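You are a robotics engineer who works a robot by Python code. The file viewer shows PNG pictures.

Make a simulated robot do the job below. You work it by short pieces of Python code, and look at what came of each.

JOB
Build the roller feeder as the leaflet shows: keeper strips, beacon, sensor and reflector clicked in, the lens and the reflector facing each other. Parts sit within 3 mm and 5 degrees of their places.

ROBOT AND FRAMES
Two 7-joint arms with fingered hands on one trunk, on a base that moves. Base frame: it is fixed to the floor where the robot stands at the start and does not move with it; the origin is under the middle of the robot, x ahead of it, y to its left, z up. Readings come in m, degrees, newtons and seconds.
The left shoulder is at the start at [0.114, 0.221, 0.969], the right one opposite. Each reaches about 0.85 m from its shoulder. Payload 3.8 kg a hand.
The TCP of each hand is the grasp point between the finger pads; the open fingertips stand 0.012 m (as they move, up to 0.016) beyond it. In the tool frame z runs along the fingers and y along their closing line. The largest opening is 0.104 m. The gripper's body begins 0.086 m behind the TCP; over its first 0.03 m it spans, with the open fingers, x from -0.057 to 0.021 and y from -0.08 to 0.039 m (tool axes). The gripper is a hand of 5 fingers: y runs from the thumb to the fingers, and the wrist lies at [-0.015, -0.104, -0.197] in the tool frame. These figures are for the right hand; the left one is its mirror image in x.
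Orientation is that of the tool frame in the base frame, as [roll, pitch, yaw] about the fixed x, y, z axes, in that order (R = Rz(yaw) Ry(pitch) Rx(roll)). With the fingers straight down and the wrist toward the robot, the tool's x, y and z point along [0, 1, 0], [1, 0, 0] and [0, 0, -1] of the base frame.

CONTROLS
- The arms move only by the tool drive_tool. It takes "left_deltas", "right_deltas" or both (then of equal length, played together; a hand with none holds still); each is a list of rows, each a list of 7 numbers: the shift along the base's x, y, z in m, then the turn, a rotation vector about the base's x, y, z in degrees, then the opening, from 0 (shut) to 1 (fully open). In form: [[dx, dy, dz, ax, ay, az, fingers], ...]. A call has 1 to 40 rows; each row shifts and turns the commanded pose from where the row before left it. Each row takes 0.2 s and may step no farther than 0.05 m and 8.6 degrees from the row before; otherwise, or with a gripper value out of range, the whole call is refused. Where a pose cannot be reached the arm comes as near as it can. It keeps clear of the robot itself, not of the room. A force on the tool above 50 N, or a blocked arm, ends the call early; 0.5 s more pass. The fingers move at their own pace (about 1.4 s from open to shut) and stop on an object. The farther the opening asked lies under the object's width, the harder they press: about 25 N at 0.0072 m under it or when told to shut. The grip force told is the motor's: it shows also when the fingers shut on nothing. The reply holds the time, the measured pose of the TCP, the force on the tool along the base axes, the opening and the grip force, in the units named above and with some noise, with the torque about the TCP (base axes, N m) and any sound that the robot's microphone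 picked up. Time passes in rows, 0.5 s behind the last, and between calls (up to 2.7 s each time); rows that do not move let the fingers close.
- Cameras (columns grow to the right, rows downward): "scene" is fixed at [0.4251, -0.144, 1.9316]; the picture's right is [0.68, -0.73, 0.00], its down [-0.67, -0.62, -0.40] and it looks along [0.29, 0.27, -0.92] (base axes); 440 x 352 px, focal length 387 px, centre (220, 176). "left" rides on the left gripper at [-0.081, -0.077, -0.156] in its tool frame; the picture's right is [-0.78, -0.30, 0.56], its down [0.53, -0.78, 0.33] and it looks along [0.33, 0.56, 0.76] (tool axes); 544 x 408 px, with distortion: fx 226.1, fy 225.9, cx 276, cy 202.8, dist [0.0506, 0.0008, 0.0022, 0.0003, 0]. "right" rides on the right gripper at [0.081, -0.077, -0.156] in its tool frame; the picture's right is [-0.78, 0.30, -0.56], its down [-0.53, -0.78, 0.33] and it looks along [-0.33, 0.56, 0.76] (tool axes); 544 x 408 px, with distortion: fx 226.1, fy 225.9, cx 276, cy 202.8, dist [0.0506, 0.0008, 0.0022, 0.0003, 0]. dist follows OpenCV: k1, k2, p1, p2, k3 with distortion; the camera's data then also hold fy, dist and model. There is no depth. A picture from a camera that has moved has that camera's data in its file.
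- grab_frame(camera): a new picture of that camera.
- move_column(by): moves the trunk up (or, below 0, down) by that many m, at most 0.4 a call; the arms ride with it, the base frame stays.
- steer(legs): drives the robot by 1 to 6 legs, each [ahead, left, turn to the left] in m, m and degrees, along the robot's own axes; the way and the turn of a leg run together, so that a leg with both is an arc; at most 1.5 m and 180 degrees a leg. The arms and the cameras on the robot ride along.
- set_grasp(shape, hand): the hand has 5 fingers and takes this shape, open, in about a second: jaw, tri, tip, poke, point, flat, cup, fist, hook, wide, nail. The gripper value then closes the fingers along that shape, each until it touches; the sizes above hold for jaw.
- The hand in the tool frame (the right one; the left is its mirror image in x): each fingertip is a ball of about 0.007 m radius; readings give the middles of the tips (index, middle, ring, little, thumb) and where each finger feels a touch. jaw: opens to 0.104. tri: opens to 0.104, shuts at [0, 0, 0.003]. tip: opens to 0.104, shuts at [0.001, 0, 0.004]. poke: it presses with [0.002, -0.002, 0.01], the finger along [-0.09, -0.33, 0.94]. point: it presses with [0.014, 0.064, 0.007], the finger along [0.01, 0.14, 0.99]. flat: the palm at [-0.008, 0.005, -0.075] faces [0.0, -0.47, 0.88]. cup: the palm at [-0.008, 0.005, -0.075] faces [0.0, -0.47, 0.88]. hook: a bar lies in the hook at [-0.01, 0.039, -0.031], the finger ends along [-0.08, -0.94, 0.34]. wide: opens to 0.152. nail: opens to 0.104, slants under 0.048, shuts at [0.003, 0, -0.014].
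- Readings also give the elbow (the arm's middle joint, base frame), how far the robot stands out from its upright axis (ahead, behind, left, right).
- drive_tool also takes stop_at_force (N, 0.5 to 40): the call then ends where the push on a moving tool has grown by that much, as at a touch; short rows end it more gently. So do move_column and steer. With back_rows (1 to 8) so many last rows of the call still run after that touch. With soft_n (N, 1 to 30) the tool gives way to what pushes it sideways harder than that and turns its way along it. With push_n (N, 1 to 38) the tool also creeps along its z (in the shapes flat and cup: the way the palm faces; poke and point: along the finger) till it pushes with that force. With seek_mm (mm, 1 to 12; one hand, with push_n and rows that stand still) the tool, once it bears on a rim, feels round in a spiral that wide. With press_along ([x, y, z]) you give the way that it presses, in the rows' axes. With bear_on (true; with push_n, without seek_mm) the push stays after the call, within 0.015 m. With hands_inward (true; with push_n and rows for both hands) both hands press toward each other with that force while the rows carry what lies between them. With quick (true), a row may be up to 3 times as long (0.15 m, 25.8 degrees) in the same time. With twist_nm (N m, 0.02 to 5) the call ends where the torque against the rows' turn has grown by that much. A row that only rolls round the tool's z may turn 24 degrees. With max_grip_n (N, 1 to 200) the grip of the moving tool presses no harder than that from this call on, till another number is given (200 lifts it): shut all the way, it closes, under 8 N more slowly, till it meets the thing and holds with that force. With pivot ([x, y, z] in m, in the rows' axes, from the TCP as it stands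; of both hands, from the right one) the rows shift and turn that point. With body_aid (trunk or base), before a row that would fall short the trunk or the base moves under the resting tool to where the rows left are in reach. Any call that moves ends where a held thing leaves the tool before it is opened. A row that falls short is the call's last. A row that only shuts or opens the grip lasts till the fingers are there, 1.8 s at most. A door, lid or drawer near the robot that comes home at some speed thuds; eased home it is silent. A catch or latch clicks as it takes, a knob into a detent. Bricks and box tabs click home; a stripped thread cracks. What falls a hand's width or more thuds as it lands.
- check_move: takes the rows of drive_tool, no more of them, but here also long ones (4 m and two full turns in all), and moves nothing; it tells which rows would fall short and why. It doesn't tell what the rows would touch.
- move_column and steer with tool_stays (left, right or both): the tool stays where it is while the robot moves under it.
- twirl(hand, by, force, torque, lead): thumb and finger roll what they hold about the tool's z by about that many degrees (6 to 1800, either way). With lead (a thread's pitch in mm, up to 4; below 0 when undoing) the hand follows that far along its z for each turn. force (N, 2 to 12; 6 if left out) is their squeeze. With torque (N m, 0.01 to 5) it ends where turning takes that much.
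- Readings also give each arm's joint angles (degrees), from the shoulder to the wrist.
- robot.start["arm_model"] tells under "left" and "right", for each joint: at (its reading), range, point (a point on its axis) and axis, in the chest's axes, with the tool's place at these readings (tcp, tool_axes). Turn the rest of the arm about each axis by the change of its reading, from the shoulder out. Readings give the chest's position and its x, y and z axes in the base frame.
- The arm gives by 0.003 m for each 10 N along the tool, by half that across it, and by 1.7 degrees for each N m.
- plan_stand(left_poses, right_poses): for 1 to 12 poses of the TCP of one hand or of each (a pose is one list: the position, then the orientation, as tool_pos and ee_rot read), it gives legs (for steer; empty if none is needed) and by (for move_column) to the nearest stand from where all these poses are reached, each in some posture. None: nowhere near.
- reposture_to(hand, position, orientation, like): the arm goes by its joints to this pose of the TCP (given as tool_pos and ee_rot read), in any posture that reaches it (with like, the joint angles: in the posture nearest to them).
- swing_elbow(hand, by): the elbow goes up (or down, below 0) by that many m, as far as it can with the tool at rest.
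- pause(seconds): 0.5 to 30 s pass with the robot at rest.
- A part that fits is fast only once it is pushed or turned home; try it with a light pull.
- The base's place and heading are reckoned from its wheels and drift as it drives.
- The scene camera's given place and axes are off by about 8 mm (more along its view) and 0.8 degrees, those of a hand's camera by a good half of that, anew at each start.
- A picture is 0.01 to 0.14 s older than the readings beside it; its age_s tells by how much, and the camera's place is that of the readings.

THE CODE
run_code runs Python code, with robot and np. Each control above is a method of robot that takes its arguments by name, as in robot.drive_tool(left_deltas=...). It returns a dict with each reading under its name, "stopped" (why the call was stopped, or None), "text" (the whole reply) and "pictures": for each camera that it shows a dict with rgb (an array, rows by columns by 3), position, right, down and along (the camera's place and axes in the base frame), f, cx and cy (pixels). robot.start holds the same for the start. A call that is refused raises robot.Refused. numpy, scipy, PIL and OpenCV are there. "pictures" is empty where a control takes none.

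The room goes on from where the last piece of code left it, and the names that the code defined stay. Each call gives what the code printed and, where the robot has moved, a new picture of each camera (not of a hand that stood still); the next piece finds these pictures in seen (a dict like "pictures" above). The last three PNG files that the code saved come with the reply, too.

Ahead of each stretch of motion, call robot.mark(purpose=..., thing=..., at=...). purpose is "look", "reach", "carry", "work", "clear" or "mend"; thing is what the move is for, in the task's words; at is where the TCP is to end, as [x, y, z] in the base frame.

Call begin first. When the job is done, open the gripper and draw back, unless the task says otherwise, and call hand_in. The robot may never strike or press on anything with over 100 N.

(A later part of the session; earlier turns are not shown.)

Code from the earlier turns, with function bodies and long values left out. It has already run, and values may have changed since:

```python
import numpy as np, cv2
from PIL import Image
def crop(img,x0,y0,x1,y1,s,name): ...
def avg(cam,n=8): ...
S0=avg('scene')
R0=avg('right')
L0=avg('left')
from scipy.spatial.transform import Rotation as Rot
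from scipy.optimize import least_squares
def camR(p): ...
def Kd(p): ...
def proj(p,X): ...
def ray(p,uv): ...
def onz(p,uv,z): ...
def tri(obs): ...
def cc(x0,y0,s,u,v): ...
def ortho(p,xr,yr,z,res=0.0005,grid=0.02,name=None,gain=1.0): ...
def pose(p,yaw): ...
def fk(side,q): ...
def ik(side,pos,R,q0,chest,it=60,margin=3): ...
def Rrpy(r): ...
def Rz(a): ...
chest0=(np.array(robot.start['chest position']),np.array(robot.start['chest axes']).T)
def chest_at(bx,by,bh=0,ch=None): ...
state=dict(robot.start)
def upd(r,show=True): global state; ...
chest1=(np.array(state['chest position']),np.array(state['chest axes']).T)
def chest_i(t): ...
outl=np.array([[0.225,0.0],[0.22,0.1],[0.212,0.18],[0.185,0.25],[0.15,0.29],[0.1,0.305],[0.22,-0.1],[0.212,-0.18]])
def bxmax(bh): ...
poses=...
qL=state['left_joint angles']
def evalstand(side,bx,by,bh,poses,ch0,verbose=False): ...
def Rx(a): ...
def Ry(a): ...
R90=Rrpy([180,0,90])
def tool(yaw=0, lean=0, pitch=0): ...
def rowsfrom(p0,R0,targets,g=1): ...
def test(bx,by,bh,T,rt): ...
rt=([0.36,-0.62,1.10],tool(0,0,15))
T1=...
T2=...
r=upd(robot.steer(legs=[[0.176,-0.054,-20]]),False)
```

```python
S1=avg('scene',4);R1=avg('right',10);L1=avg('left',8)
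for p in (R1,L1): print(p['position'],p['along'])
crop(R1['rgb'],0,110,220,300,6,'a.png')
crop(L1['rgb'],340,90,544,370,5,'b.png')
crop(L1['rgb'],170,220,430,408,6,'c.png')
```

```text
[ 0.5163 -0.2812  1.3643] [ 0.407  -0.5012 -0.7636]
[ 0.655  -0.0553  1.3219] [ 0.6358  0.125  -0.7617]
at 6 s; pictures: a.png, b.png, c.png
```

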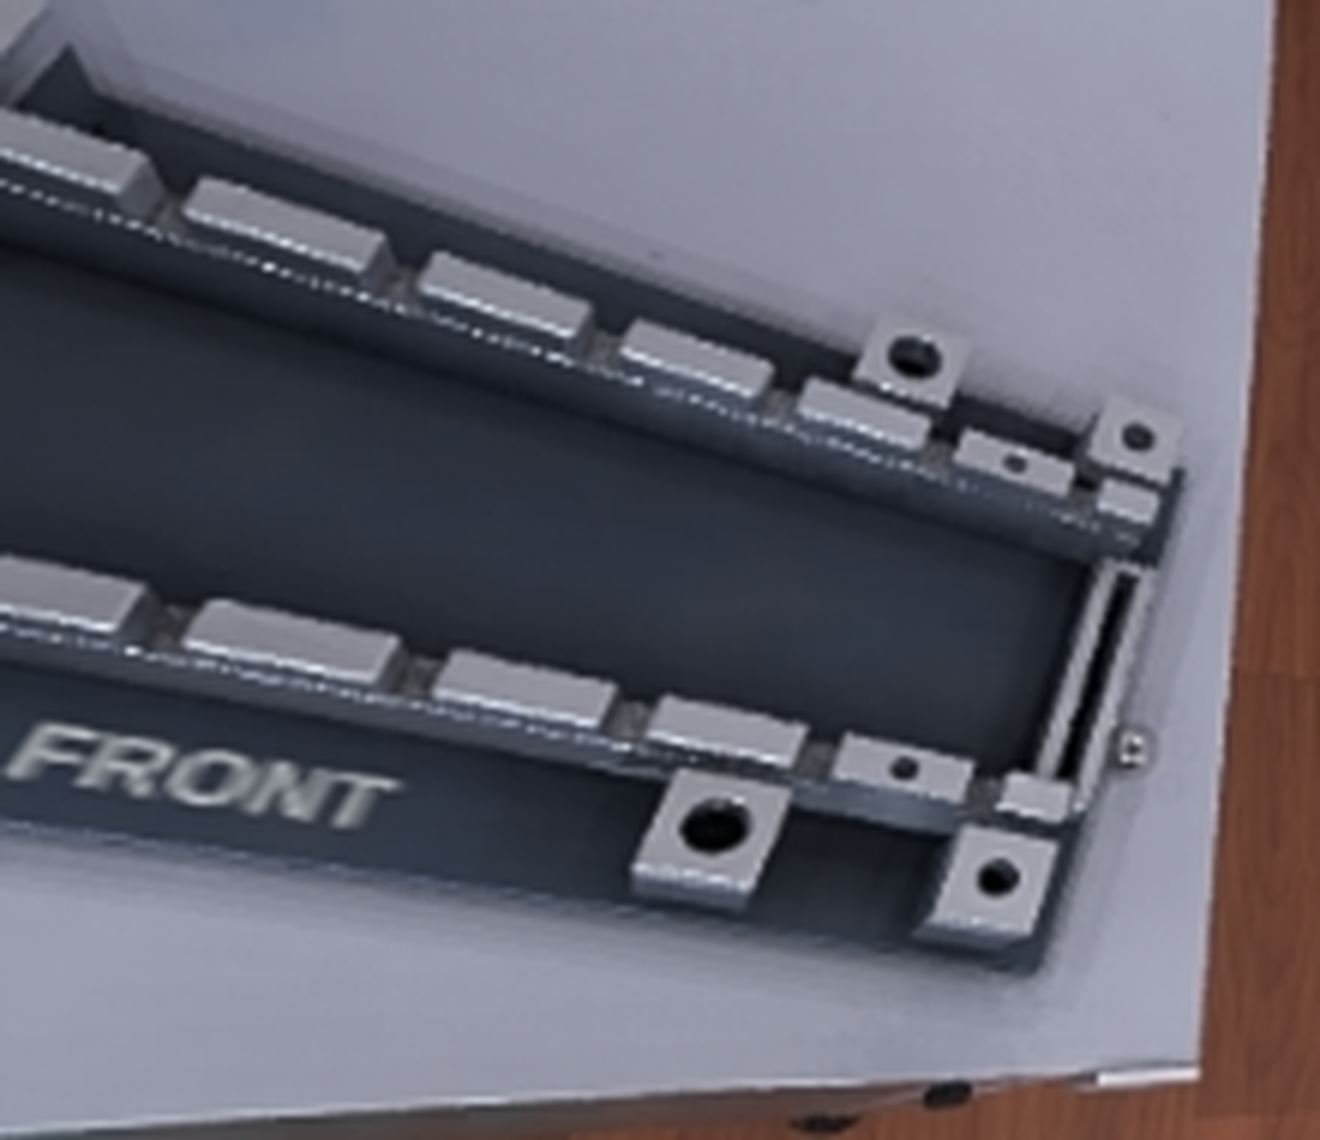

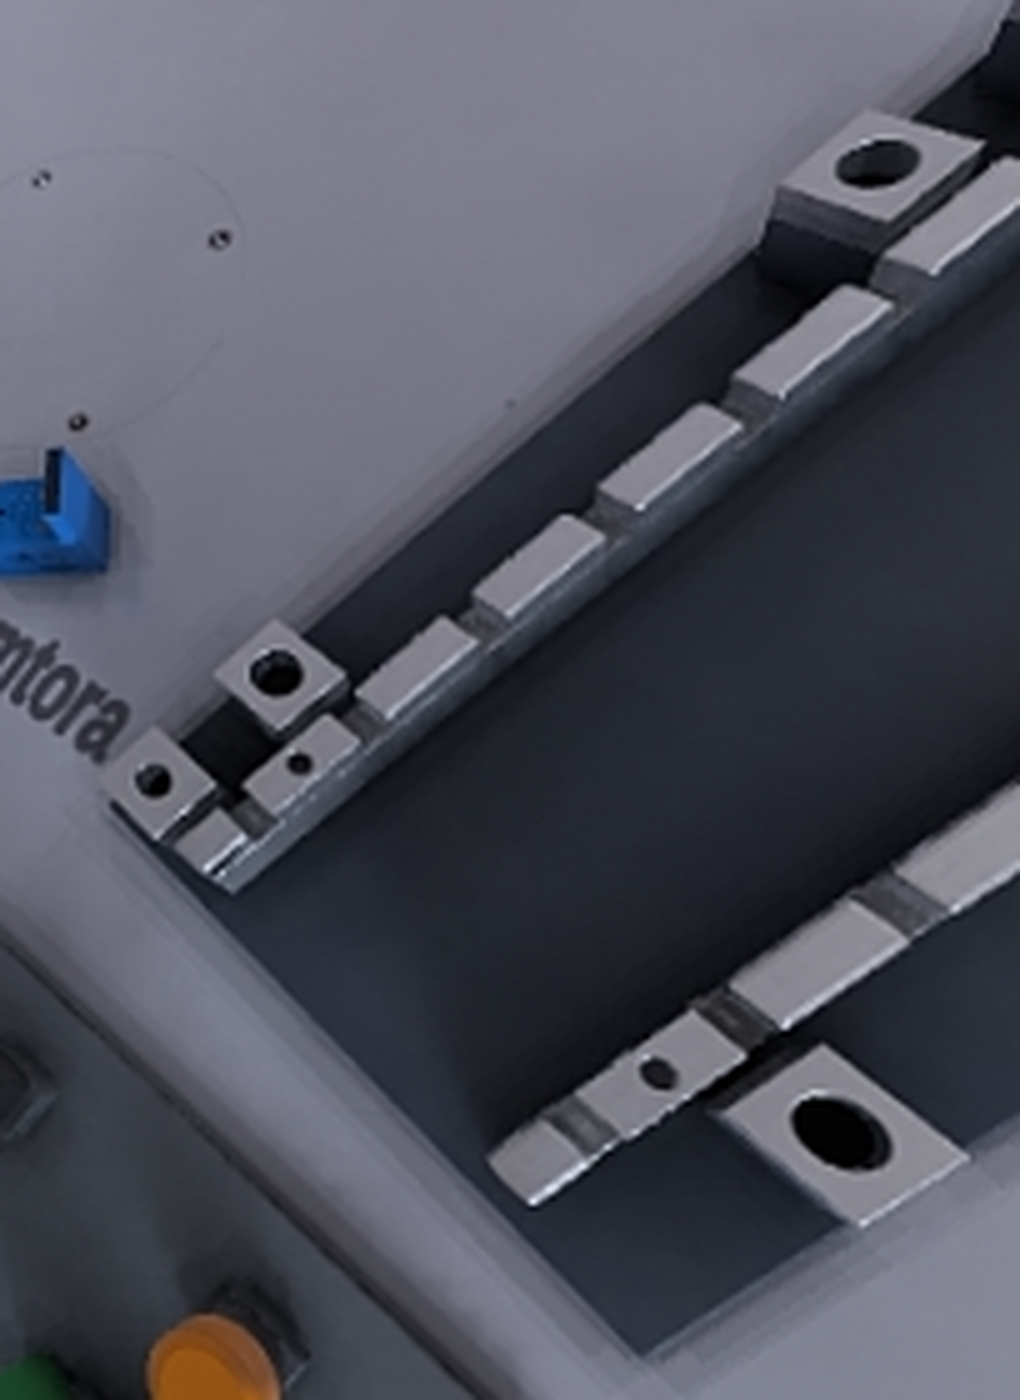

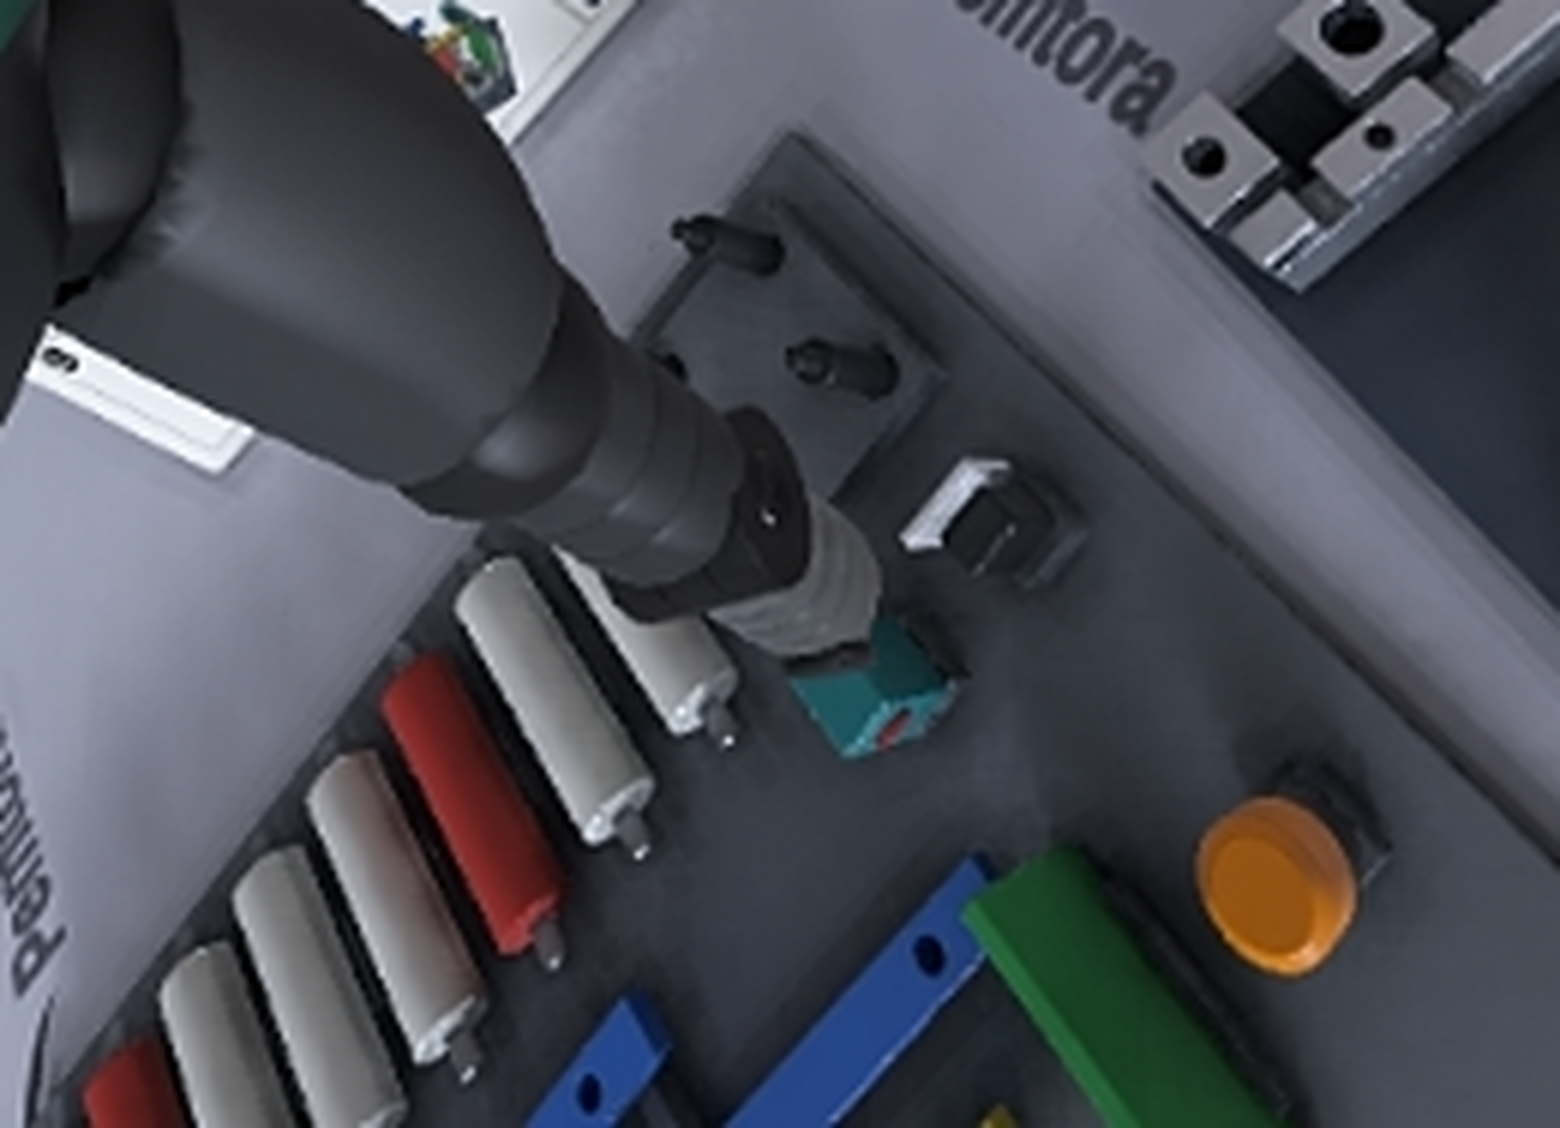

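```python
from scipy import ndimage as ndi
def patch(p,X,half=0.012,res=0.0002,yaw=0):
    n=int(half/res); g=(np.arange(-n,n+1))*res; A,B=np.meshgrid(-g,-g,indexing='ij')
    D=np.c_[A.ravel(),B.ravel(),np.zeros(A.size)]@Rz(yaw).T; uv=proj(p,np.array(X)+D).astype(np.float32)
    src=p.get('f32',p['rgb']).astype(np.float32)
    return cv2.remap(src,uv[:,0].reshape(A.shape),uv[:,1].reshape(A.shape),cv2.INTER_CUBIC),D.reshape(A.shape+(3,))
def hole(p,uv,z,rad,frac=0.65,ch=None):
    X=onz(p,[uv],z)[0]
    for it in range(3):
        im,D=patch(p,X,half=rad+0.005); g=im.mean(2) if ch is None else im[...,ch]; rr=np.hypot(D[...,0],D[...,1])
        bg=np.median(g[(rr>rad+0.0015)&(rr<rad+0.0035)]); dk=np.percentile(g[rr<rad],25)
        m=(g<dk+frac*(bg-dk))&(rr<rad+0.0022); lab,n=ndi.label(m)
        if n==0: return np.array(uv,float),0,im
        k=np.argmax(ndi.sum(rr<rad,lab,range(1,n+1)))+1; m=ndi.binary_fill_holes(lab==k)
        X=X+D[m].mean(0)
    d=2*np.sqrt(m.sum()*0.0002**2/np.pi)
    vis=im.copy(); vis[m&~ndi.binary_erosion(m)]=(255,0,0)
    return proj(p,X)[0],d,vis
PIC={'S':dict(S1,kind='scene',stand=1),'S0':dict(S0,kind='scene',stand=1),'R0':dict(R0,kind='right',stand=0),'L0':dict(L0,kind='left',stand=0),'R1':dict(R1,kind='right',stand=1),'L1':dict(L1,kind='left',stand=1)}
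c_=lambda u,v:cc(215,175,6,u,v); r0=lambda u,v:cc(60,40,5,u,v); r1=lambda u,v:cc(0,110,6,u,v); l1=lambda u,v:cc(340,90,5,u,v); l1c=lambda u,v:cc(170,220,6,u,v); b_=lambda u,v:cc(90,70,6,u,v); l0=lambda u,v:cc(225,60,5,u,v)
raw={
'pFL':(0.93,0.006,{'S':c_(212,522),'R0':r0(667,777),'L1':l1(840,1133)}),
'pFR':(0.93,0.006,{'S':c_(555,893),'R0':r0(1042,1051),'R1':r1(716,826)}),
'pBL':(0.93,0.006,{'S':c_(454,297),'R0':r0(849,560),'L1':l1(276,671),'L0':[512,22]}),
'pBR':(0.93,0.006,{'S':c_(795,640),'R1':r1(914,356),'L1':l1(878,163)}),
'bea':(0.93,0.004,{'S':c_(373,217),'R0':r0(762,487),'L1':l1(153,780),'L0':[471,49]}),
'sen':(0.93,0.004,{'S':c_(923,767),'R0':r0(1241,888),'R1':r1(1137,437)}),
'ref':(0.93,0.004,{'S':c_(683,1028),'R1':r1(998,877)}),
'hFL':(0.925,0.0025,{'S':c_(228,456),'R0':r0(669,710),'L1':l1(658,1073)}),
'hFR':(0.925,0.0025,{'S':c_(665,921),'R0':r0(1121,1050),'R1':r1(904,768)}),
'hBL':(0.925,0.0025,{'S':c_(391,304),'R0':r0(797,565),'L1':l1(300,763)}),
'hBR':(0.925,0.0025,{'S':c_(827,747),'R0':r0(1189,888),'R1':r1(1016,464)}),
'railA_R':(0.89,0.0035,{'S0':b_(683,691),'R0':r0(157,286),'L0':l0(757,516),'L1':l1c(929,955)}),
'railB_R':(0.89,0.0035,{'S0':b_(569,496),'L0':l0(469,610),'L1':l1c(590,1094)}),
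'railA_L':(0.89,0.0035,{'S0':b_(389,438),'L0':l0(339,781)}),
'railB_L':(0.89,0.0035,{'S0':b_(275,272),'L0':l0(138,855)}),
}
OBS=[]; tiles=[]
for k,(z,rad,o) in raw.items():
    row=[]
    for pn,uv in o.items():
        u,d,vis=hole(PIC[pn],uv,z,rad,ch=2 if 'rail' in k else None); OBS.append([k,pn,u,0.25]); row.append((pn,round(d*1000,1),np.round(u-uv,1).tolist()))
        t=cv2.resize(np.clip(vis,0,255).astype(np.uint8),(120,120)); cv2.putText(t,k+' '+pn,(2,12),0,0.4,(255,255,0)); tiles.append(t)
    print(k,row)
def sheet(tiles,n,name):
    while len(tiles)%n: tiles=tiles+[np.zeros_like(tiles[0])]
    Image.fromarray(np.vstack([np.hstack(tiles[i:i+n]) for i in range(0,len(tiles),n)])).save(name)
sheet(tiles,10,'a.png')
crop(L0['rgb'],420,0,544,130,8,'b.png')
crop(R1['rgb'],0,0,230,130,6,'c.png')
```

```text
pFL [('S', np.float64(13.4), [0.1, -0.0]), ('R0', np.float64(14.4), [-0.1, 0.1]), ('L1', np.float64(14.9), [0.1, 0.1])]
pFR [('S', np.float64(13.7), [0.3, 0.0]), ('R0', np.float64(14.5), [0.0, 0.2]), ('R1', np.float64(14.4), [-0.0, 0.1])]
pBL [('S', np.float64(13.5), [-0.2, 0.0]), ('R0', np.float64(14.4), [-0.1, 0.1]), ('L1', np.float64(15.0), [0.1, 0.5]), ('L0', np.float64(14.8), [-0.8, 0.9])]
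pBR [('S', np.float64(13.8), [0.2, 0.1]), ('R1', np.float64(14.7), [0.0, 0.4]), ('L1', np.float64(15.1), [-0.2, 0.2])]
bea [('S', np.float64(10.2), [0.0, 0.0]), ('R0', np.float64(10.6), [-0.1, 0.1]), ('L1', np.float64(11.0), [0.1, 0.2]), ('L0', np.float64(10.9), [-0.6, -0.1])]
sen [('S', np.float64(10.3), [-0.1, 0.0]), ('R0', np.float64(9.9), [0.2, 0.7]), ('R1', np.float64(10.7), [0.1, 0.1])]
ref [('S', np.float64(10.0), [-0.1, 0.2]), ('R1', np.float64(10.6), [-0.1, 0.2])]
hFL [('S', np.float64(6.4), [-0.0, -0.1]), ('R0', np.float64(7.1), [-0.0, 0.1]), ('L1', np.float64(7.2), [0.1, 0.2])]
hFR [('S', np.float64(6.6), [-0.1, 0.0]), ('R0', np.float64(6.6), [0.1, 0.2]), ('R1', np.float64(7.2), [0.1, 0.1])]
hBL [('S', np.float64(6.5), [-0.2, 0.1]), ('R0', np.float64(6.8), [-0.1, 0.1]), ('L1', np.float64(7.2), [-0.1, 0.2])]
hBR [('S', np.float64(6.6), [-0.1, 0.0]), ('R0', np.float64(6.8), [-0.1, 0.1]), ('R1', np.float64(6.9), [-0.2, -0.1])]
railA_R [('S0', np.float64(8.4), [-0.1, 0.0]), ('R0', np.float64(9.0), [0.0, 0.0]), ('L0', np.float64(9.0), [-0.0, 0.1]), ('L1', np.float64(9.1), [0.1, 0.0])]
railB_R [('S0', np.float64(8.3), [-0.4, 0.1]), ('L0', np.float64(8.7), [0.2, 0.2]), ('L1', np.float64(9.0), [-0.1, 0.0])]
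railA_L [('S0', np.float64(8.3), [-0.1, -0.0]), ('L0', np.float64(9.0), [-0.4, 0.1])]
railB_L [('S0', np.float64(8.1), [-0.6, 0.1]), ('L0', np.float64(8.4), [-0.2, 0.2])]
at 6 s; pictures: a.png, b.png, c.png
```

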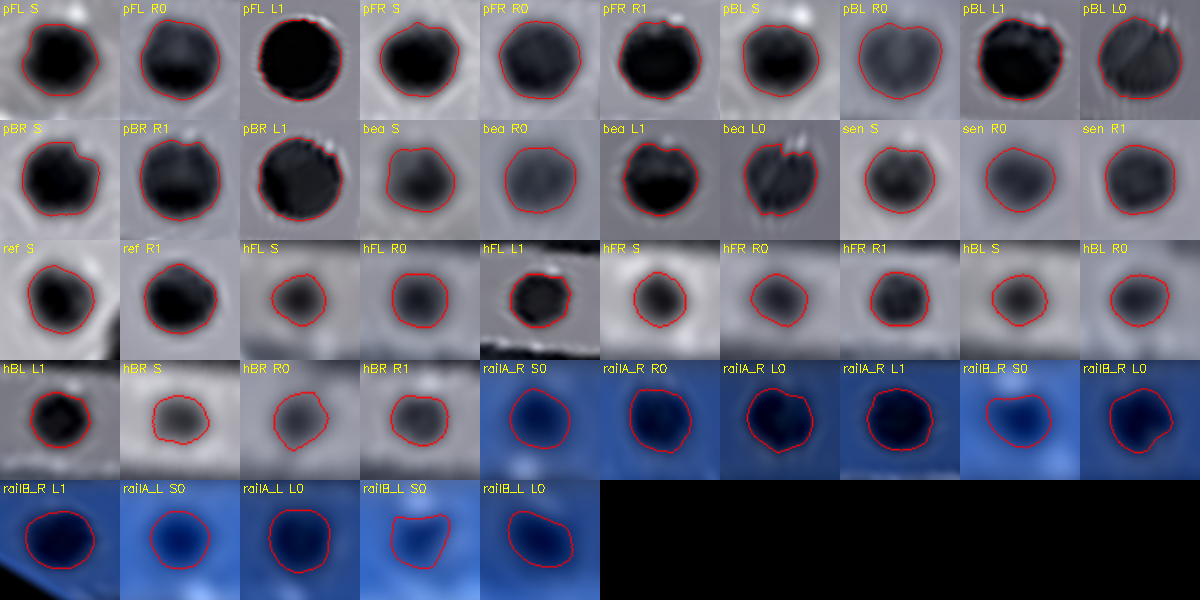

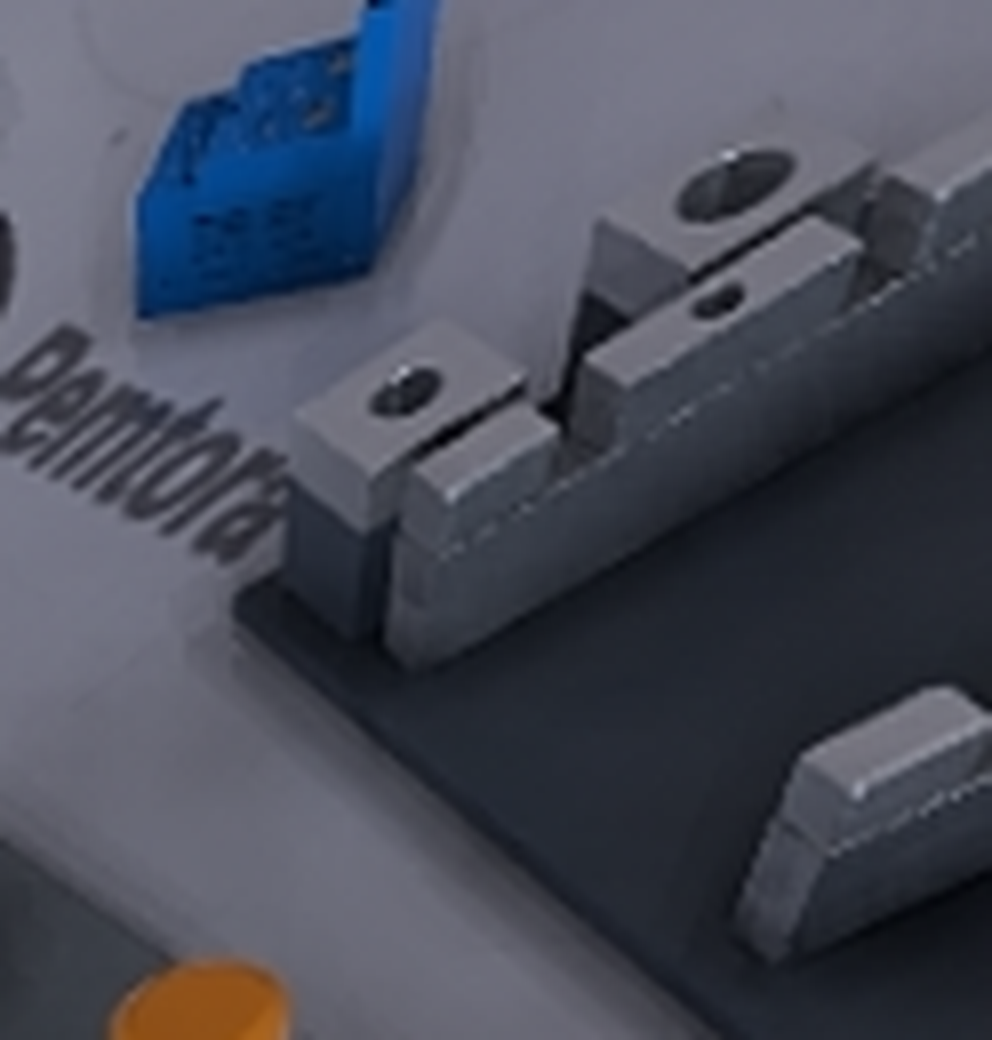

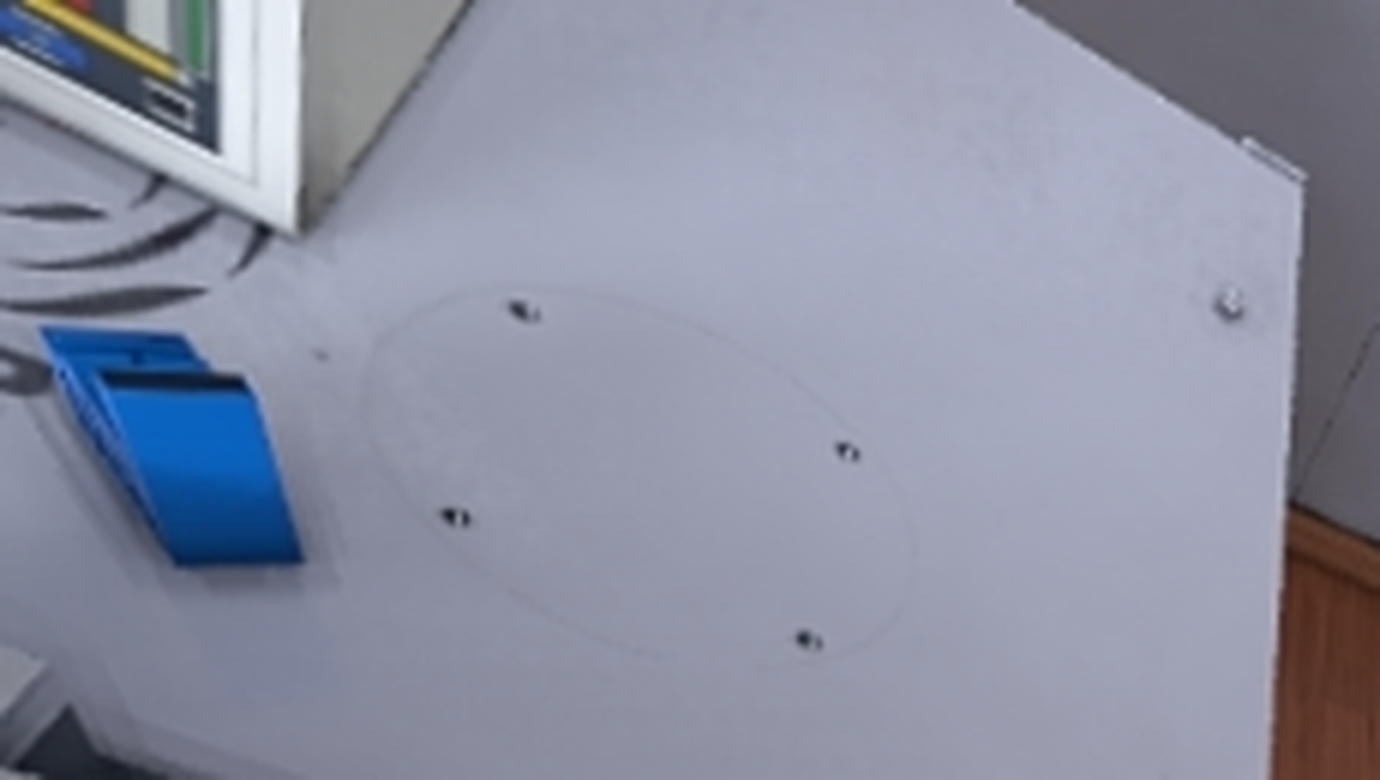

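```python
r1b=lambda u,v:cc(0,0,6,u,v); l0b=lambda u,v:cc(420,0,8,u,v)
extra={'dA':{'S':c_(795,40),'R0':r0(1018,402),'R1':r1b(524,311)},
'dB':{'S':c_(960,152),'R0':r0(1131,490),'R1':r1b(847,451),'L1':l1(41,179)},
'dC':{'S':c_(861,299),'R0':r0(1097,588),'R1':r1b(808,639),'L1':l1(219,239)},
'dD':{'S':c_(693,181),'R0':r0(974,499),'R1':r1b(457,517),'L1':l1(79,422)},
'spotA':{'S':c_(673,70),'R1':r1b(320,355),'L0':l0b(120,135)},
'spotB':{'R1':r1(656,254),'L1':l1(511,403)},
'trayFR':{'S':b_(745,1045),'R0':r0(345,712),'L0':l0(1384,514)},
'trayBR':{'S0':b_(1130,580),'R0':r0(688,282),'L0':l0(783,88),'L1':l1c(790,130)},
'baseFL':{'S':c_(73,455),'R0':r0(461,745),'L1':l1(646,1352)},
'post_BR':{'S0':b_(1053,526),'R0':r0(633,163),'L0':l0(714,52),'L1':l1c(686,229)},
'post_FR':{'S0':b_(984,609),'R0':r0(573,228),'L0':l0(795,112),'L1':l1c(803,357)},
'post_BL':{'S0':b_(961,460),'R0':r0(511,68),'L0':l0(597,156)},
'post_FL':{'S0':b_(891,541),'R0':r0(441,130),'L0':l0(667,222)},
}
OBS=[o for o in OBS if o[0] in raw]
for k,o in extra.items():
    for pn,uv in o.items(): OBS.append([k,pn,np.array(uv),0.6 if k[:4] in('tray','base','post') else 0.4])
CAL={'scene':np.zeros(6),'left':np.zeros(6),'right':np.zeros(6),'drift':np.zeros(3)}; PN={}; PTS={}
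def corr(p,cal=None,pn=None):
    cal=cal or CAL; c=cal[p['kind']]; R=camR(p); pos=np.array(p['position'],float)
    pos=pos+R.T@c[:3]; R=cv2.Rodrigues(c[3:].copy())[0]@R
    if pn is not None:
        pos=pos+pn[:3]; R=R@cv2.Rodrigues(pn[3:].copy())[0]
    if p.get('stand',1)==0:
        d=cal['drift']; W=cv2.Rodrigues(np.array([0,0,d[2]]))[0]; pos=W@pos+[d[0],d[1],0]; R=R@W.T
    q=dict(p); q.update(position=pos,right=R[0],down=R[1],along=R[2]); return q
def C(n): return corr(PIC[n],pn=PN.get(n))
LEVEL=[['pFL','pFR','pBL','pBR'],['hFL','hFR','hBL','hBR'],['sen','ref'],['dA','dB','dC','dD','spotA','spotB'],['post_BR','post_FR','post_BL','post_FL'],['railA_R','railB_R','railA_L','railB_L']]
EXTRA_RES=[]
def BA(sp=0.0005,sr=0.001,verbose=True):
    names=sorted({o[0] for o in OBS}); pics=sorted({o[1] for o in OBS if PIC[o[1]]['kind']!='scene'})
    for k in names:
        if k not in PTS:
            oo=[(C(o[1]),o[2]) for o in OBS if o[0]==k]; PTS[k]=tri(oo)[0] if len(oo)>1 else onz(oo[0][0],[oo[0][1]],0.9)[0]
    x0=np.r_[CAL['scene'],CAL['left'],CAL['right'],CAL['drift'],np.concatenate([PN.get(n,np.zeros(6)) for n in pics]),np.concatenate([PTS[k] for k in names])]
    byp={}
    for o in OBS: byp.setdefault(o[1],[]).append(o)
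    byp={n:([names.index(o[0]) for o in v],np.array([o[2] for o in v]),np.array([o[3] for o in v])) for n,v in byp.items()}
    def un(x):
        cal={'scene':x[:6],'left':x[6:12],'right':x[12:18],'drift':x[18:21]}; pn={n:x[21+6*i:27+6*i] for i,n in enumerate(pics)}
        return cal,pn,x[21+6*len(pics):].reshape(-1,3)
    def res(x):
        cal,pn,X=un(x); r=[]
        for n,(ix,uv,s) in byp.items(): r.append(((proj(corr(PIC[n],cal,pn.get(n)),X[ix])-uv)/s[:,None]).ravel())
        r+=[cal['scene']/np.r_[.006,.006,.012,[.01]*3],cal['left']/np.r_[[.003]*3,[.006]*3],cal['right']/np.r_[[.003]*3,[.006]*3],cal['drift']/[.005,.005,.006]]
        r+=[pn[n]/np.r_[[sp]*3,[sr]*3] for n in pics]
        D=dict(zip(names,X))
        for g in LEVEL:
            z=np.array([D[k][2] for k in g if k in D]); r.append((z-z.mean())/0.0003)
        for f in EXTRA_RES: r.append(np.atleast_1d(f(cal,pn,D)))
        return np.concatenate(r)
    s=least_squares(res,x0,x_scale=0.001,loss='soft_l1',f_scale=2)
    cal,pn,X=un(s.x); CAL.update(cal); PN.update(pn); PTS.update(dict(zip(names,X)))
    sd=np.sqrt(np.diag(np.linalg.inv(s.jac.T@s.jac))); cs,_,Xs=un(sd)
    if verbose:
        print('cost',round(s.cost,1),'n',len(s.fun)-len(s.x))
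        for k in cal: print(k,cal[k],'+-',cs[k])
        for n,(ix,uv,sg) in byp.items():
            e=proj(C(n),X[ix])-uv; print(n,'rms',np.sqrt((e**2).mean()).round(2),[(names[i],np.round(v,1).tolist()) for i,v in zip(ix,e) if np.abs(v).max()>0.8],np.round(pn.get(n,np.zeros(1))*1000,1))
        for k,a,b in zip(names,X,Xs): print(k,a,b*1000)
BA()
```

```text
cost 12.2 n 118
scene [-0.0016  0.001   0.0063  0.0092 -0.0113 -0.    ] +- [0.0037 0.0041 0.0067 0.0044 0.0034 0.0039]
left [-0.0001  0.0034  0.0004 -0.0024  0.0032  0.0047] +- [0.0024 0.0026 0.0024 0.0031 0.0039 0.0033]
right [ 0.0039 -0.0011  0.0006  0.0022 -0.0069 -0.0015] +- [0.0028 0.0024 0.0022 0.0035 0.0027 0.0036]
drift [ 0.0013 -0.0026  0.0057] +- [0.0022 0.0028 0.0017]
S rms 0.07 [] [0.]
R0 rms 0.14 [] [-0.1 -0.   0.   0.2 -0.3 -0.3]
L1 rms 0.18 [] [-0.2  0.1 -0.3 -0.  -0.4 -0. ]
R1 rms 0.07 [] [ 0.2 -0.1  0.   0.1  0.3  0.4]
L0 rms 0.16 [] [ 0.1 -0.   0.3 -0.1  0.5 -0.1]
S0 rms 0.15 [] [0.]
baseFL [ 0.6063 -0.0157  0.889 ] [2.8123 3.0559 6.1185]
bea [ 0.767  -0.049   0.9375] [3.5522 2.9316 5.1345]
dA [ 0.9946 -0.1377  0.8838] [5.9209 3.191  5.7724]
dB [ 1.0008 -0.2296  0.8838] [5.9621 3.2696 5.7721]
dC [ 0.9088 -0.2359  0.8838] [4.9523 3.1    5.77  ]
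dD [ 0.902  -0.1442  0.8838] [4.8979 2.9678 5.7699]
hBL [ 0.7401 -0.0801  0.9394] [3.3393 2.7665 5.0936]
hBR [ 0.7163 -0.3283  0.9394] [3.1852 3.2289 5.0945]
hFL [ 0.6416 -0.0708  0.9394] [2.7589 2.7087 5.0897]
hFR [ 0.6178 -0.3189  0.9393] [2.6573 3.1065 5.093 ]
pBL [ 0.7622 -0.0982  0.9374] [3.5203 2.7436 5.1296]
pBR [ 0.7434 -0.2952  0.9375] [3.3629 3.0504 5.1315]
pFL [ 0.6164 -0.0842  0.9375] [2.6753 2.646  5.1253]
pFR [ 0.5975 -0.2812  0.9374] [2.5831 2.8806 5.125 ]
post_BL [0.8553 0.1247 0.9579] [4.5707 4.263  4.9668]
post_BR [0.8588 0.0704 0.9578] [4.4601 3.8288 4.965 ]
post_FL [0.8012 0.1216 0.9578] [4.0566 4.1582 4.9661]
post_FR [0.8046 0.0672 0.9578] [3.9411 3.7253 4.9638]
railA_L [0.6944 0.3524 0.911 ] [3.7583 6.312  5.3657]
railA_R [0.695 0.155 0.911] [3.2898 4.3237 5.3531]
railB_L [0.7193 0.4636 0.911 ] [4.2048 7.6    5.3658]
railB_R [0.731  0.2661 0.911 ] [3.7146 5.4505 5.3586]
ref [ 0.5912 -0.3481  0.9373] [2.6376 3.2945 5.3828]
sen [ 0.737  -0.3622  0.9373] [3.4433 3.4899 5.3669]
spotA [ 0.941  -0.1035  0.8838] [5.3317 3.1385 5.7642]
spotB [ 0.7831 -0.2224  0.8838] [3.7473 2.8649 5.7671]
trayBR [0.8918 0.039  0.8885] [5.0691 3.7334 5.9975]
trayFR [0.5962 0.0228 0.8866] [2.8872 3.2963 5.9025]
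at 6 s; pictures: none, as the robot has not moved
```

```python
def spacing(cal,pn,D):
    d=lambda a,b:np.linalg.norm(D[a]-D[b])
    return np.array([d('hFL','hFR')-.252,d('hBL','hBR')-.252,d('pFL','pFR')-.2,d('pBL','pBR')-.2])/0.0005
EXTRA_RES.append(spacing); BA()
from scipy.spatial.transform import Slerp
CMD={s:[np.array(state[s+'_tool_pos']),Rrpy(state[s+'_ee_rot']),1.0] for s in ('left','right')}
def path(side,wps,v=0.04,w=7.0,n=None,blend=0.04,ease=True):
    p0,R0_,g0=CMD[side]; P=[p0];Rs=[R0_];G=[g0]
    for wp in wps:
        P.append(np.array(wp[0],float)); Rs.append(wp[1] if len(wp)>1 and wp[1] is not None else Rs[-1]); G.append(wp[2] if len(wp)>2 and wp[2] is not None else G[-1])
    V=np.array([np.r_[p,Rot.from_matrix(R@R0_.T).as_rotvec(degrees=True),g] for p,R,g in zip(P,Rs,G)])
    pts=[V[0]]
    for i in range(1,len(V)-1):
        la=np.linalg.norm(V[i,:3]-V[i-1,:3])+1e-9; lb=np.linalg.norm(V[i+1,:3]-V[i,:3])+1e-9
        a=V[i]+(V[i-1]-V[i])*min(0.5,blend/la); b=V[i]+(V[i+1]-V[i])*min(0.5,blend/lb)
        for t in np.linspace(0,1,12): pts.append((1-t)**2*a+2*t*(1-t)*V[i]+t*t*b)
    pts.append(V[-1]); pts=np.array(pts); d=np.diff(pts,axis=0)
    s=np.r_[0,np.cumsum(np.maximum(np.linalg.norm(d[:,:3],axis=1)/v,np.linalg.norm(d[:,3:6],axis=1)/w)+1e-9)]
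    if n is None: n=int(np.ceil(s[-1]+(2 if ease and s[-1]>1 else 0)-1e-6)); n=max(n,1)
    wt=np.ones(n)
    if ease and n>=3:
        for i,f in enumerate((0.33,0.67)):
            if i<n/2: wt[i]=min(wt[i],f); wt[-1-i]=min(wt[-1-i],f)
    u=np.cumsum(wt)/wt.sum()*s[-1]; Q=np.array([np.interp(u,s,pts[:,j]) for j in range(7)]).T
    rows=[];pp=p0;RR=R0_
    for q in Q:
        R=Rot.from_rotvec(q[3:6],degrees=True).as_matrix()@R0_
        rows.append([float(x) for x in np.r_[q[:3]-pp,Rot.from_matrix(R@RR.T).as_rotvec(degrees=True),np.clip(q[6],0,1)]]); pp=q[:3];RR=R
    return rows
def apply(side,rows):
    p,R,g=CMD[side]
    for r in rows: p=p+np.array(r[:3]); R=Rot.from_rotvec(r[3:6],degrees=True).as_matrix()@R; g=r[6]
    CMD[side]=[p,R,g]
def resync(side='left'):
    CMD[side][0]=np.array(state[side+'_tool_pos']); CMD[side][1]=Rrpy(state[side+'_ee_rot'])
def show(r,side='left'):
    e=np.array(r[side+'_tool_pos'])-CMD[side][0]; a=Rot.from_matrix(Rrpy(r[side+'_ee_rot'])@CMD[side][1].T).as_rotvec(degrees=True)
    print('t',r['clock'],'stop',r['stopped'],'pos',r[side+'_tool_pos'],r[side+'_ee_rot'],'err mm',(e*1000).round(1),a.round(1),'F',r[side+'_wrist_force'],'T',r[side+'_wrist_torque'],'w',r[side+'_width'],'gf',r[side+'_grasp_force'],'q',np.round(r[side+'_joint angles']).tolist(),'elb',r[side+'_elbow'],'base',r['robot x, y, heading'])
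    ex={k:r[k] for k in r if k not in robot.start}
    if ex: print('  ',ex)
def drive(L=None,Rr=None,**kw):
    a={}
    if L is not None: a['left_deltas']=L
    if Rr is not None: a['right_deltas']=Rr
    r=upd(robot.drive_tool(**a,**kw),False)
    if L is not None: apply('left',L); show(r,'left')
    if Rr is not None: apply('right',Rr); show(r,'right')
    return r
def still(n,g=None,side='left'): return [[0,0,0,0,0,0,float(CMD[side][2] if g is None else g)]]*n
def snap(name,cam='left',n=6):
    p=avg(cam,n); PIC[name]=dict(p,kind=cam,stand=1,state=state); return PIC[name]
ortho(C('S0'),(0.74,0.9),(0.14,0.52),0.901,0.00025,name='a.png')
ortho(C('L1'),(0.74,0.9),(0.14,0.52),0.901,0.00025,name='b.png',gain=1.3)
ortho(C('L0'),(0.74,0.9),(0.14,0.52),0.901,0.00025,name='c.png',gain=1.3)
```

```text
cost 12.7 n 122
scene [-0.0025  0.0002  0.0002  0.0086 -0.0112  0.0002] +- [0.0036 0.004  0.0027 0.0043 0.0034 0.0039]
left [-0.0009  0.0038  0.0013 -0.0025  0.004   0.0046] +- [0.0022 0.0027 0.0023 0.0031 0.0039 0.0033]
right [ 0.0051 -0.0004  0.001   0.0022 -0.007  -0.0015] +- [0.0028 0.0022 0.0022 0.0035 0.0027 0.0036]
drift [-0.0004 -0.0004  0.0059] +- [0.0014 0.0017 0.0016]
S rms 0.07 [] [0.]
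R0 rms 0.14 [] [-0.1 -0.   0.   0.1 -0.3 -0.2]
L1 rms 0.18 [] [-0.1  0.1 -0.3 -0.  -0.4 -0. ]
R1 rms 0.07 [] [ 0.1 -0.1  0.   0.1  0.4  0.4]
L0 rms 0.16 [] [ 0.1  0.   0.3 -0.1  0.5 -0.1]
S0 rms 0.15 [] [0.]
baseFL [ 0.6069 -0.0142  0.884 ] [2.7753 2.7858 3.5206]
bea [ 0.7692 -0.0479  0.9332] [2.719  2.8234 2.5822]
dA [ 0.9994 -0.1375  0.8788] [3.2989 3.312  2.7162]
dB [ 1.0057 -0.2304  0.8788] [3.2417 3.3006 2.7169]
dC [ 0.9126 -0.2368  0.8788] [2.9774 3.1081 2.7128]
dD [ 0.9058 -0.1441  0.8788] [2.9882 3.0952 2.712 ]
hBL [ 0.7421 -0.0793  0.935 ] [2.6853 2.7724 2.5368]
hBR [ 0.718  -0.3302  0.935 ] [2.6568 2.7606 2.5347]
hFL [ 0.6425 -0.0699  0.935 ] [2.6144 2.6845 2.5276]
hFR [ 0.6185 -0.3207  0.935 ] [2.5748 2.6855 2.5325]
pBL [ 0.7645 -0.0976  0.933 ] [2.7079 2.8014 2.5177]
pBR [ 0.7454 -0.2967  0.9331] [2.6509 2.7861 2.5078]
pFL [ 0.617  -0.0835  0.9331] [2.6089 2.6681 2.5095]
pFR [ 0.598  -0.2826  0.933 ] [2.5486 2.6707 2.511 ]
post_BL [0.8584 0.1277 0.9538] [3.2541 3.0993 2.7456]
post_BR [0.862  0.0728 0.9538] [3.0468 3.0524 2.7423]
post_FL [0.8037 0.1245 0.9538] [3.1149 2.9985 2.7444]
post_FR [0.8073 0.0696 0.9538] [2.9207 2.959  2.7399]
railA_L [0.6958 0.3578 0.9064] [3.5016 3.143  2.6844]
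railA_R [0.6965 0.1582 0.9064] [2.9667 2.851  2.6536]
railB_L [0.7211 0.4702 0.9064] [3.8721 3.4646 2.6851]
railB_R [0.7329 0.2705 0.9065] [3.2445 3.0443 2.6781]
ref [ 0.5916 -0.3502  0.9329] [2.6165 2.6987 3.0752]
sen [ 0.739  -0.3644  0.933 ] [2.8198 2.8229 3.0473]
spotA [ 0.9453 -0.103   0.8788] [3.1163 3.2102 2.6989]
spotB [ 0.7856 -0.2232  0.8788] [2.7552 2.9074 2.7063]
trayBR [0.8954 0.0411 0.8836] [3.4657 3.1692 3.3905]
trayFR [0.5967 0.0247 0.8817] [2.8789 2.8049 3.1738]
at 6 s; pictures: a.png, b.png, c.png
```

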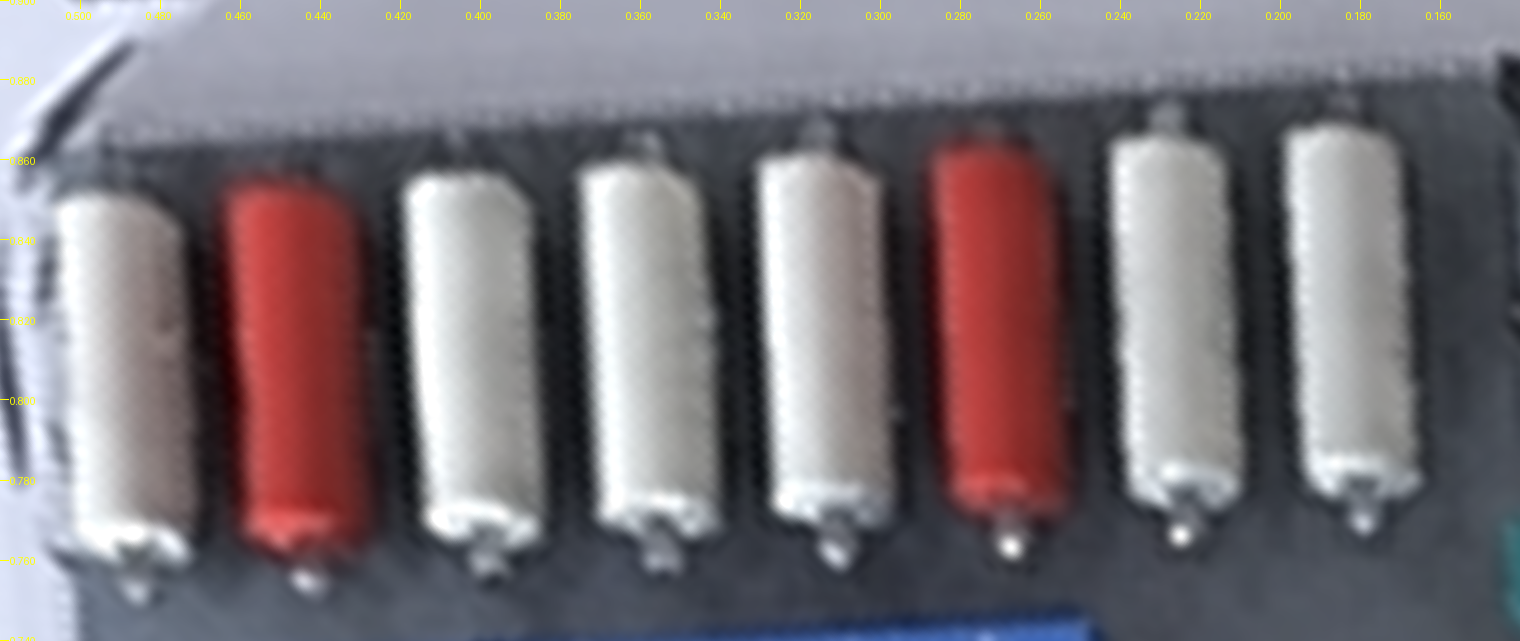

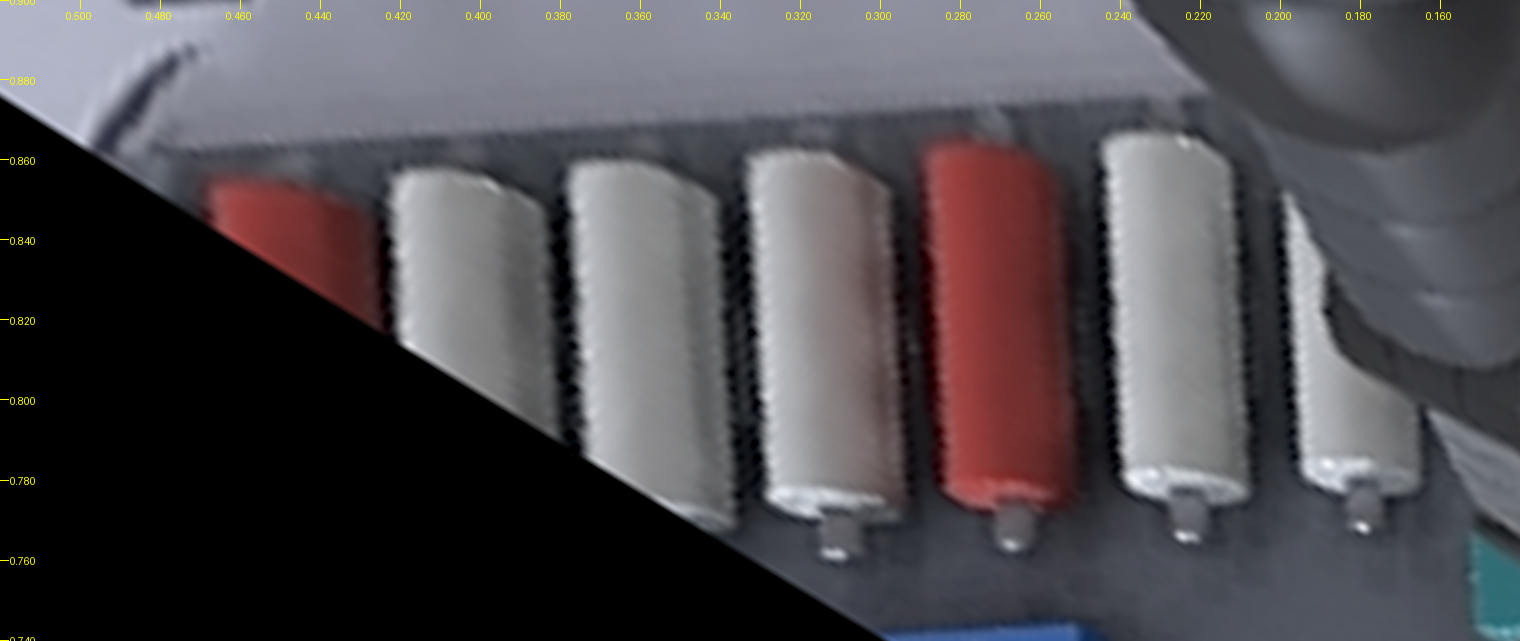

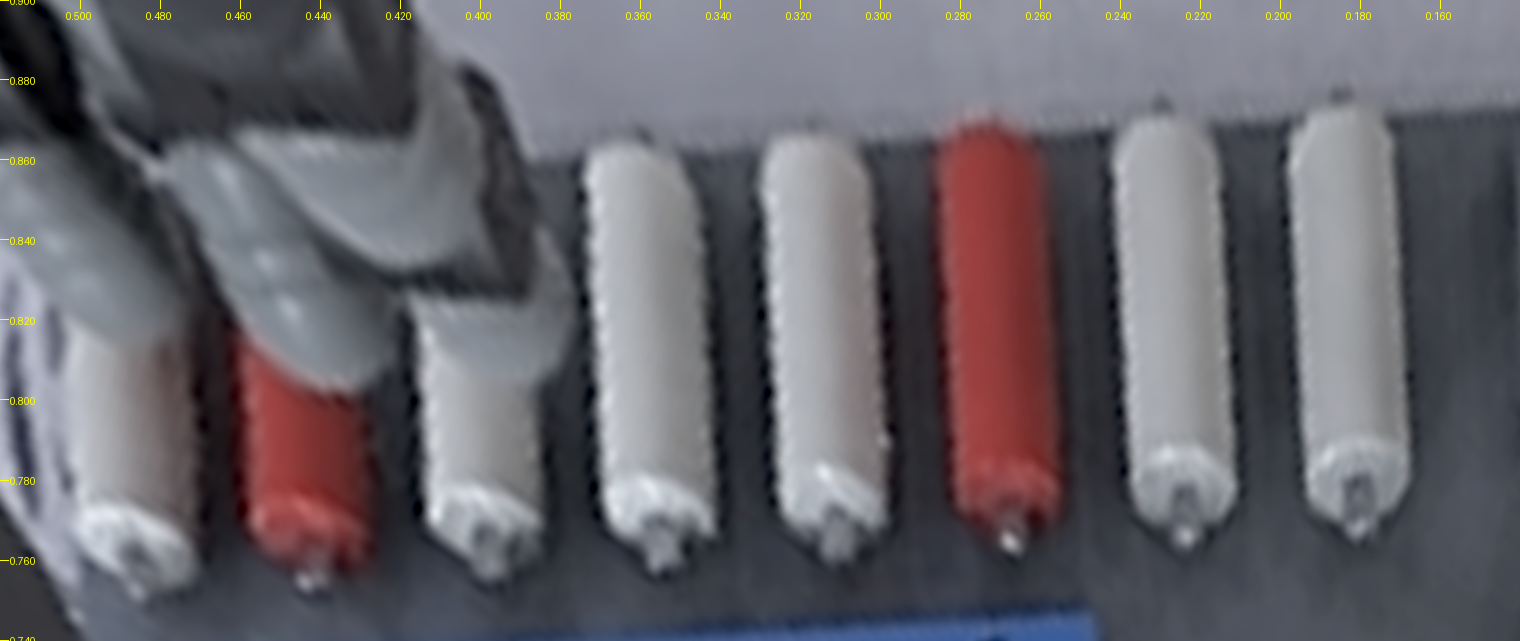

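```python
chest=(np.array(state['chest position']),np.array(state['chest axes']).T)
CAMT={'left':(np.array([-0.081,-0.077,-0.156]),np.array([[-0.78,-0.30,0.56],[0.53,-0.78,0.33],[0.33,0.56,0.76]])),'right':(np.array([0.081,-0.077,-0.156]),np.array([[-0.78,0.30,-0.56],[-0.53,-0.78,0.33],[-0.33,0.56,0.76]]))}
def camat(side,p,R):
    o,A=CAMT[side]; M=A@R.T; q={k:v for k,v in R1.items() if k not in('rgb','f32')}; q.update(position=np.array(p)+R@o,right=M[0],down=M[1],along=M[2]); return q
mR=np.zeros((408,544),np.uint8); cv2.fillPoly(mR,[np.array([[275,180],[340,155],[385,170],[544,265],[544,408],[435,408],[365,295],[235,345],[230,315],[320,230]])],1)
def spheres(side,p,R):
    s=1 if side=='right' else -1
    return np.array(p)+np.array([[0,0.05,0],[0,-0.05,0],[s*-0.02,0,-0.07],[s*-0.015,-0.05,-0.13],[s*-0.015,-0.104,-0.197],[s*0.081,-0.077,-0.165]])@R.T
LS=np.vstack([spheres('left',p,R) for p,R in [([0.592,-0.35,0.97],tool(-5)),([0.592,-0.35,1.03],tool(-5)),([0.665,-0.36,1.02],tool(-5)),([0.667,-0.345,0.97],tool(-95,18))]])
FP=np.array([PTS[k] for k in('hFL','hFR','hBL','hBR','ref','sen','bea')])
rng=np.random.default_rng(0); best=[]
for i in range(6000):
    p=rng.uniform([0.3,-0.7,1.0],[0.7,-0.45,1.25]); a=rng.uniform([-50,0,-10],[20,70,40]); R=tool(*a)
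    dmin=np.linalg.norm(spheres('right',p,R)[:,None]-LS[None],axis=2).min()
    if dmin<0.16: continue
    c=camat('right',p,R); uv=proj(c,FP)
    if (uv<12).any() or (uv[:,0]>532).any() or (uv[:,1]>396).any() or mR[uv[:,1].astype(int),uv[:,0].astype(int)].any(): continue
    best.append((np.linalg.norm(c['position']-[0.66,-0.2,0.935]),p,a,dmin))
best.sort(key=lambda b:b[0]); n=0
for d,p,a,dm in best[:400]:
    q,e,el=ik('right',p,tool(*a),state['right_joint angles'],chest,margin=8)
    if e<1e-3: print(round(d,3),p.round(3),a.round(0),round(dm,3),q.round(0),el.round(2)); n+=1
    if n>12: break
```

```text
0.538 [ 0.402 -0.514  1.008] [-19.  43.  -7.] 0.176 [ 145.  119. -130.  120.  -71.   67. -164.] [-0.03 -0.53  1.07]
0.542 [ 0.612 -0.582  1.056] [-24.  66.   2.] 0.169 [  40.   62.  -20.   81.  -61.   52. -164.] [ 0.14 -0.58  1.07]
0.575 [ 0.565 -0.613  1.045] [-26.  67.   3.] 0.189 [  21.   59.    2.   85.  -65.   56. -164.] [ 0.1  -0.57  1.04]
0.584 [ 0.411 -0.528  1.032] [-23.  65.   4.] 0.17 [ 148.  133. -132.  119.  -63.   59. -164.] [-0.05 -0.49  1.02]
0.59 [ 0.357 -0.529  1.069] [-18.  34.   4.] 0.172 [ 128.  126. -102.  131.  -70.   67. -164.] [-0.08 -0.5   1.09]
0.593 [ 0.386 -0.58   1.07 ] [12.  4. 22.] 0.173 [  32.  139.  -51.  123. -156.  -37.  -99.] [-0.01 -0.48  1.37]
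0.595 [ 0.345 -0.539  1.015] [20.  0. 26.] 0.185 [  34.  139.  -65.  130. -149.  -41. -126.] [-0.03 -0.48  1.36]
0.605 [ 0.419 -0.556  1.107] [-27.  45.  -5.] 0.161 [ 114.  108.  -93.  115.  -57.   61. -157.] [-0.03 -0.55  1.16]
0.608 [ 0.457 -0.59   1.06 ] [-48.  70. -10.] 0.177 [ 121.  113. -117.  112.  -41.   36. -164.] [-0.04 -0.54  1.13]
0.617 [ 0.364 -0.519  1.136] [-39.  42.  -2.] 0.164 [ 123.  125.  -87.  136.  -72.   67. -134.] [-0.08 -0.5   1.11]
0.618 [ 0.463 -0.607  1.099] [-18.  52.  12.] 0.188 [ 157.  112. -133.  105.  -63.   58. -164.] [ 0.   -0.56  1.09]
0.621 [ 0.434 -0.593  1.098] [-18.  54.  16.] 0.19 [ 140.  119. -118.  114.  -61.   51. -164.] [-0.04 -0.53  1.09]
0.622 [ 0.352 -0.533  1.057] [-38.  61.  -1.] 0.198 [ 120.  139. -108.  131.  -57.   50. -160.] [-0.12 -0.45  1.09]
at 6 s; pictures: none, as the robot has not moved
```

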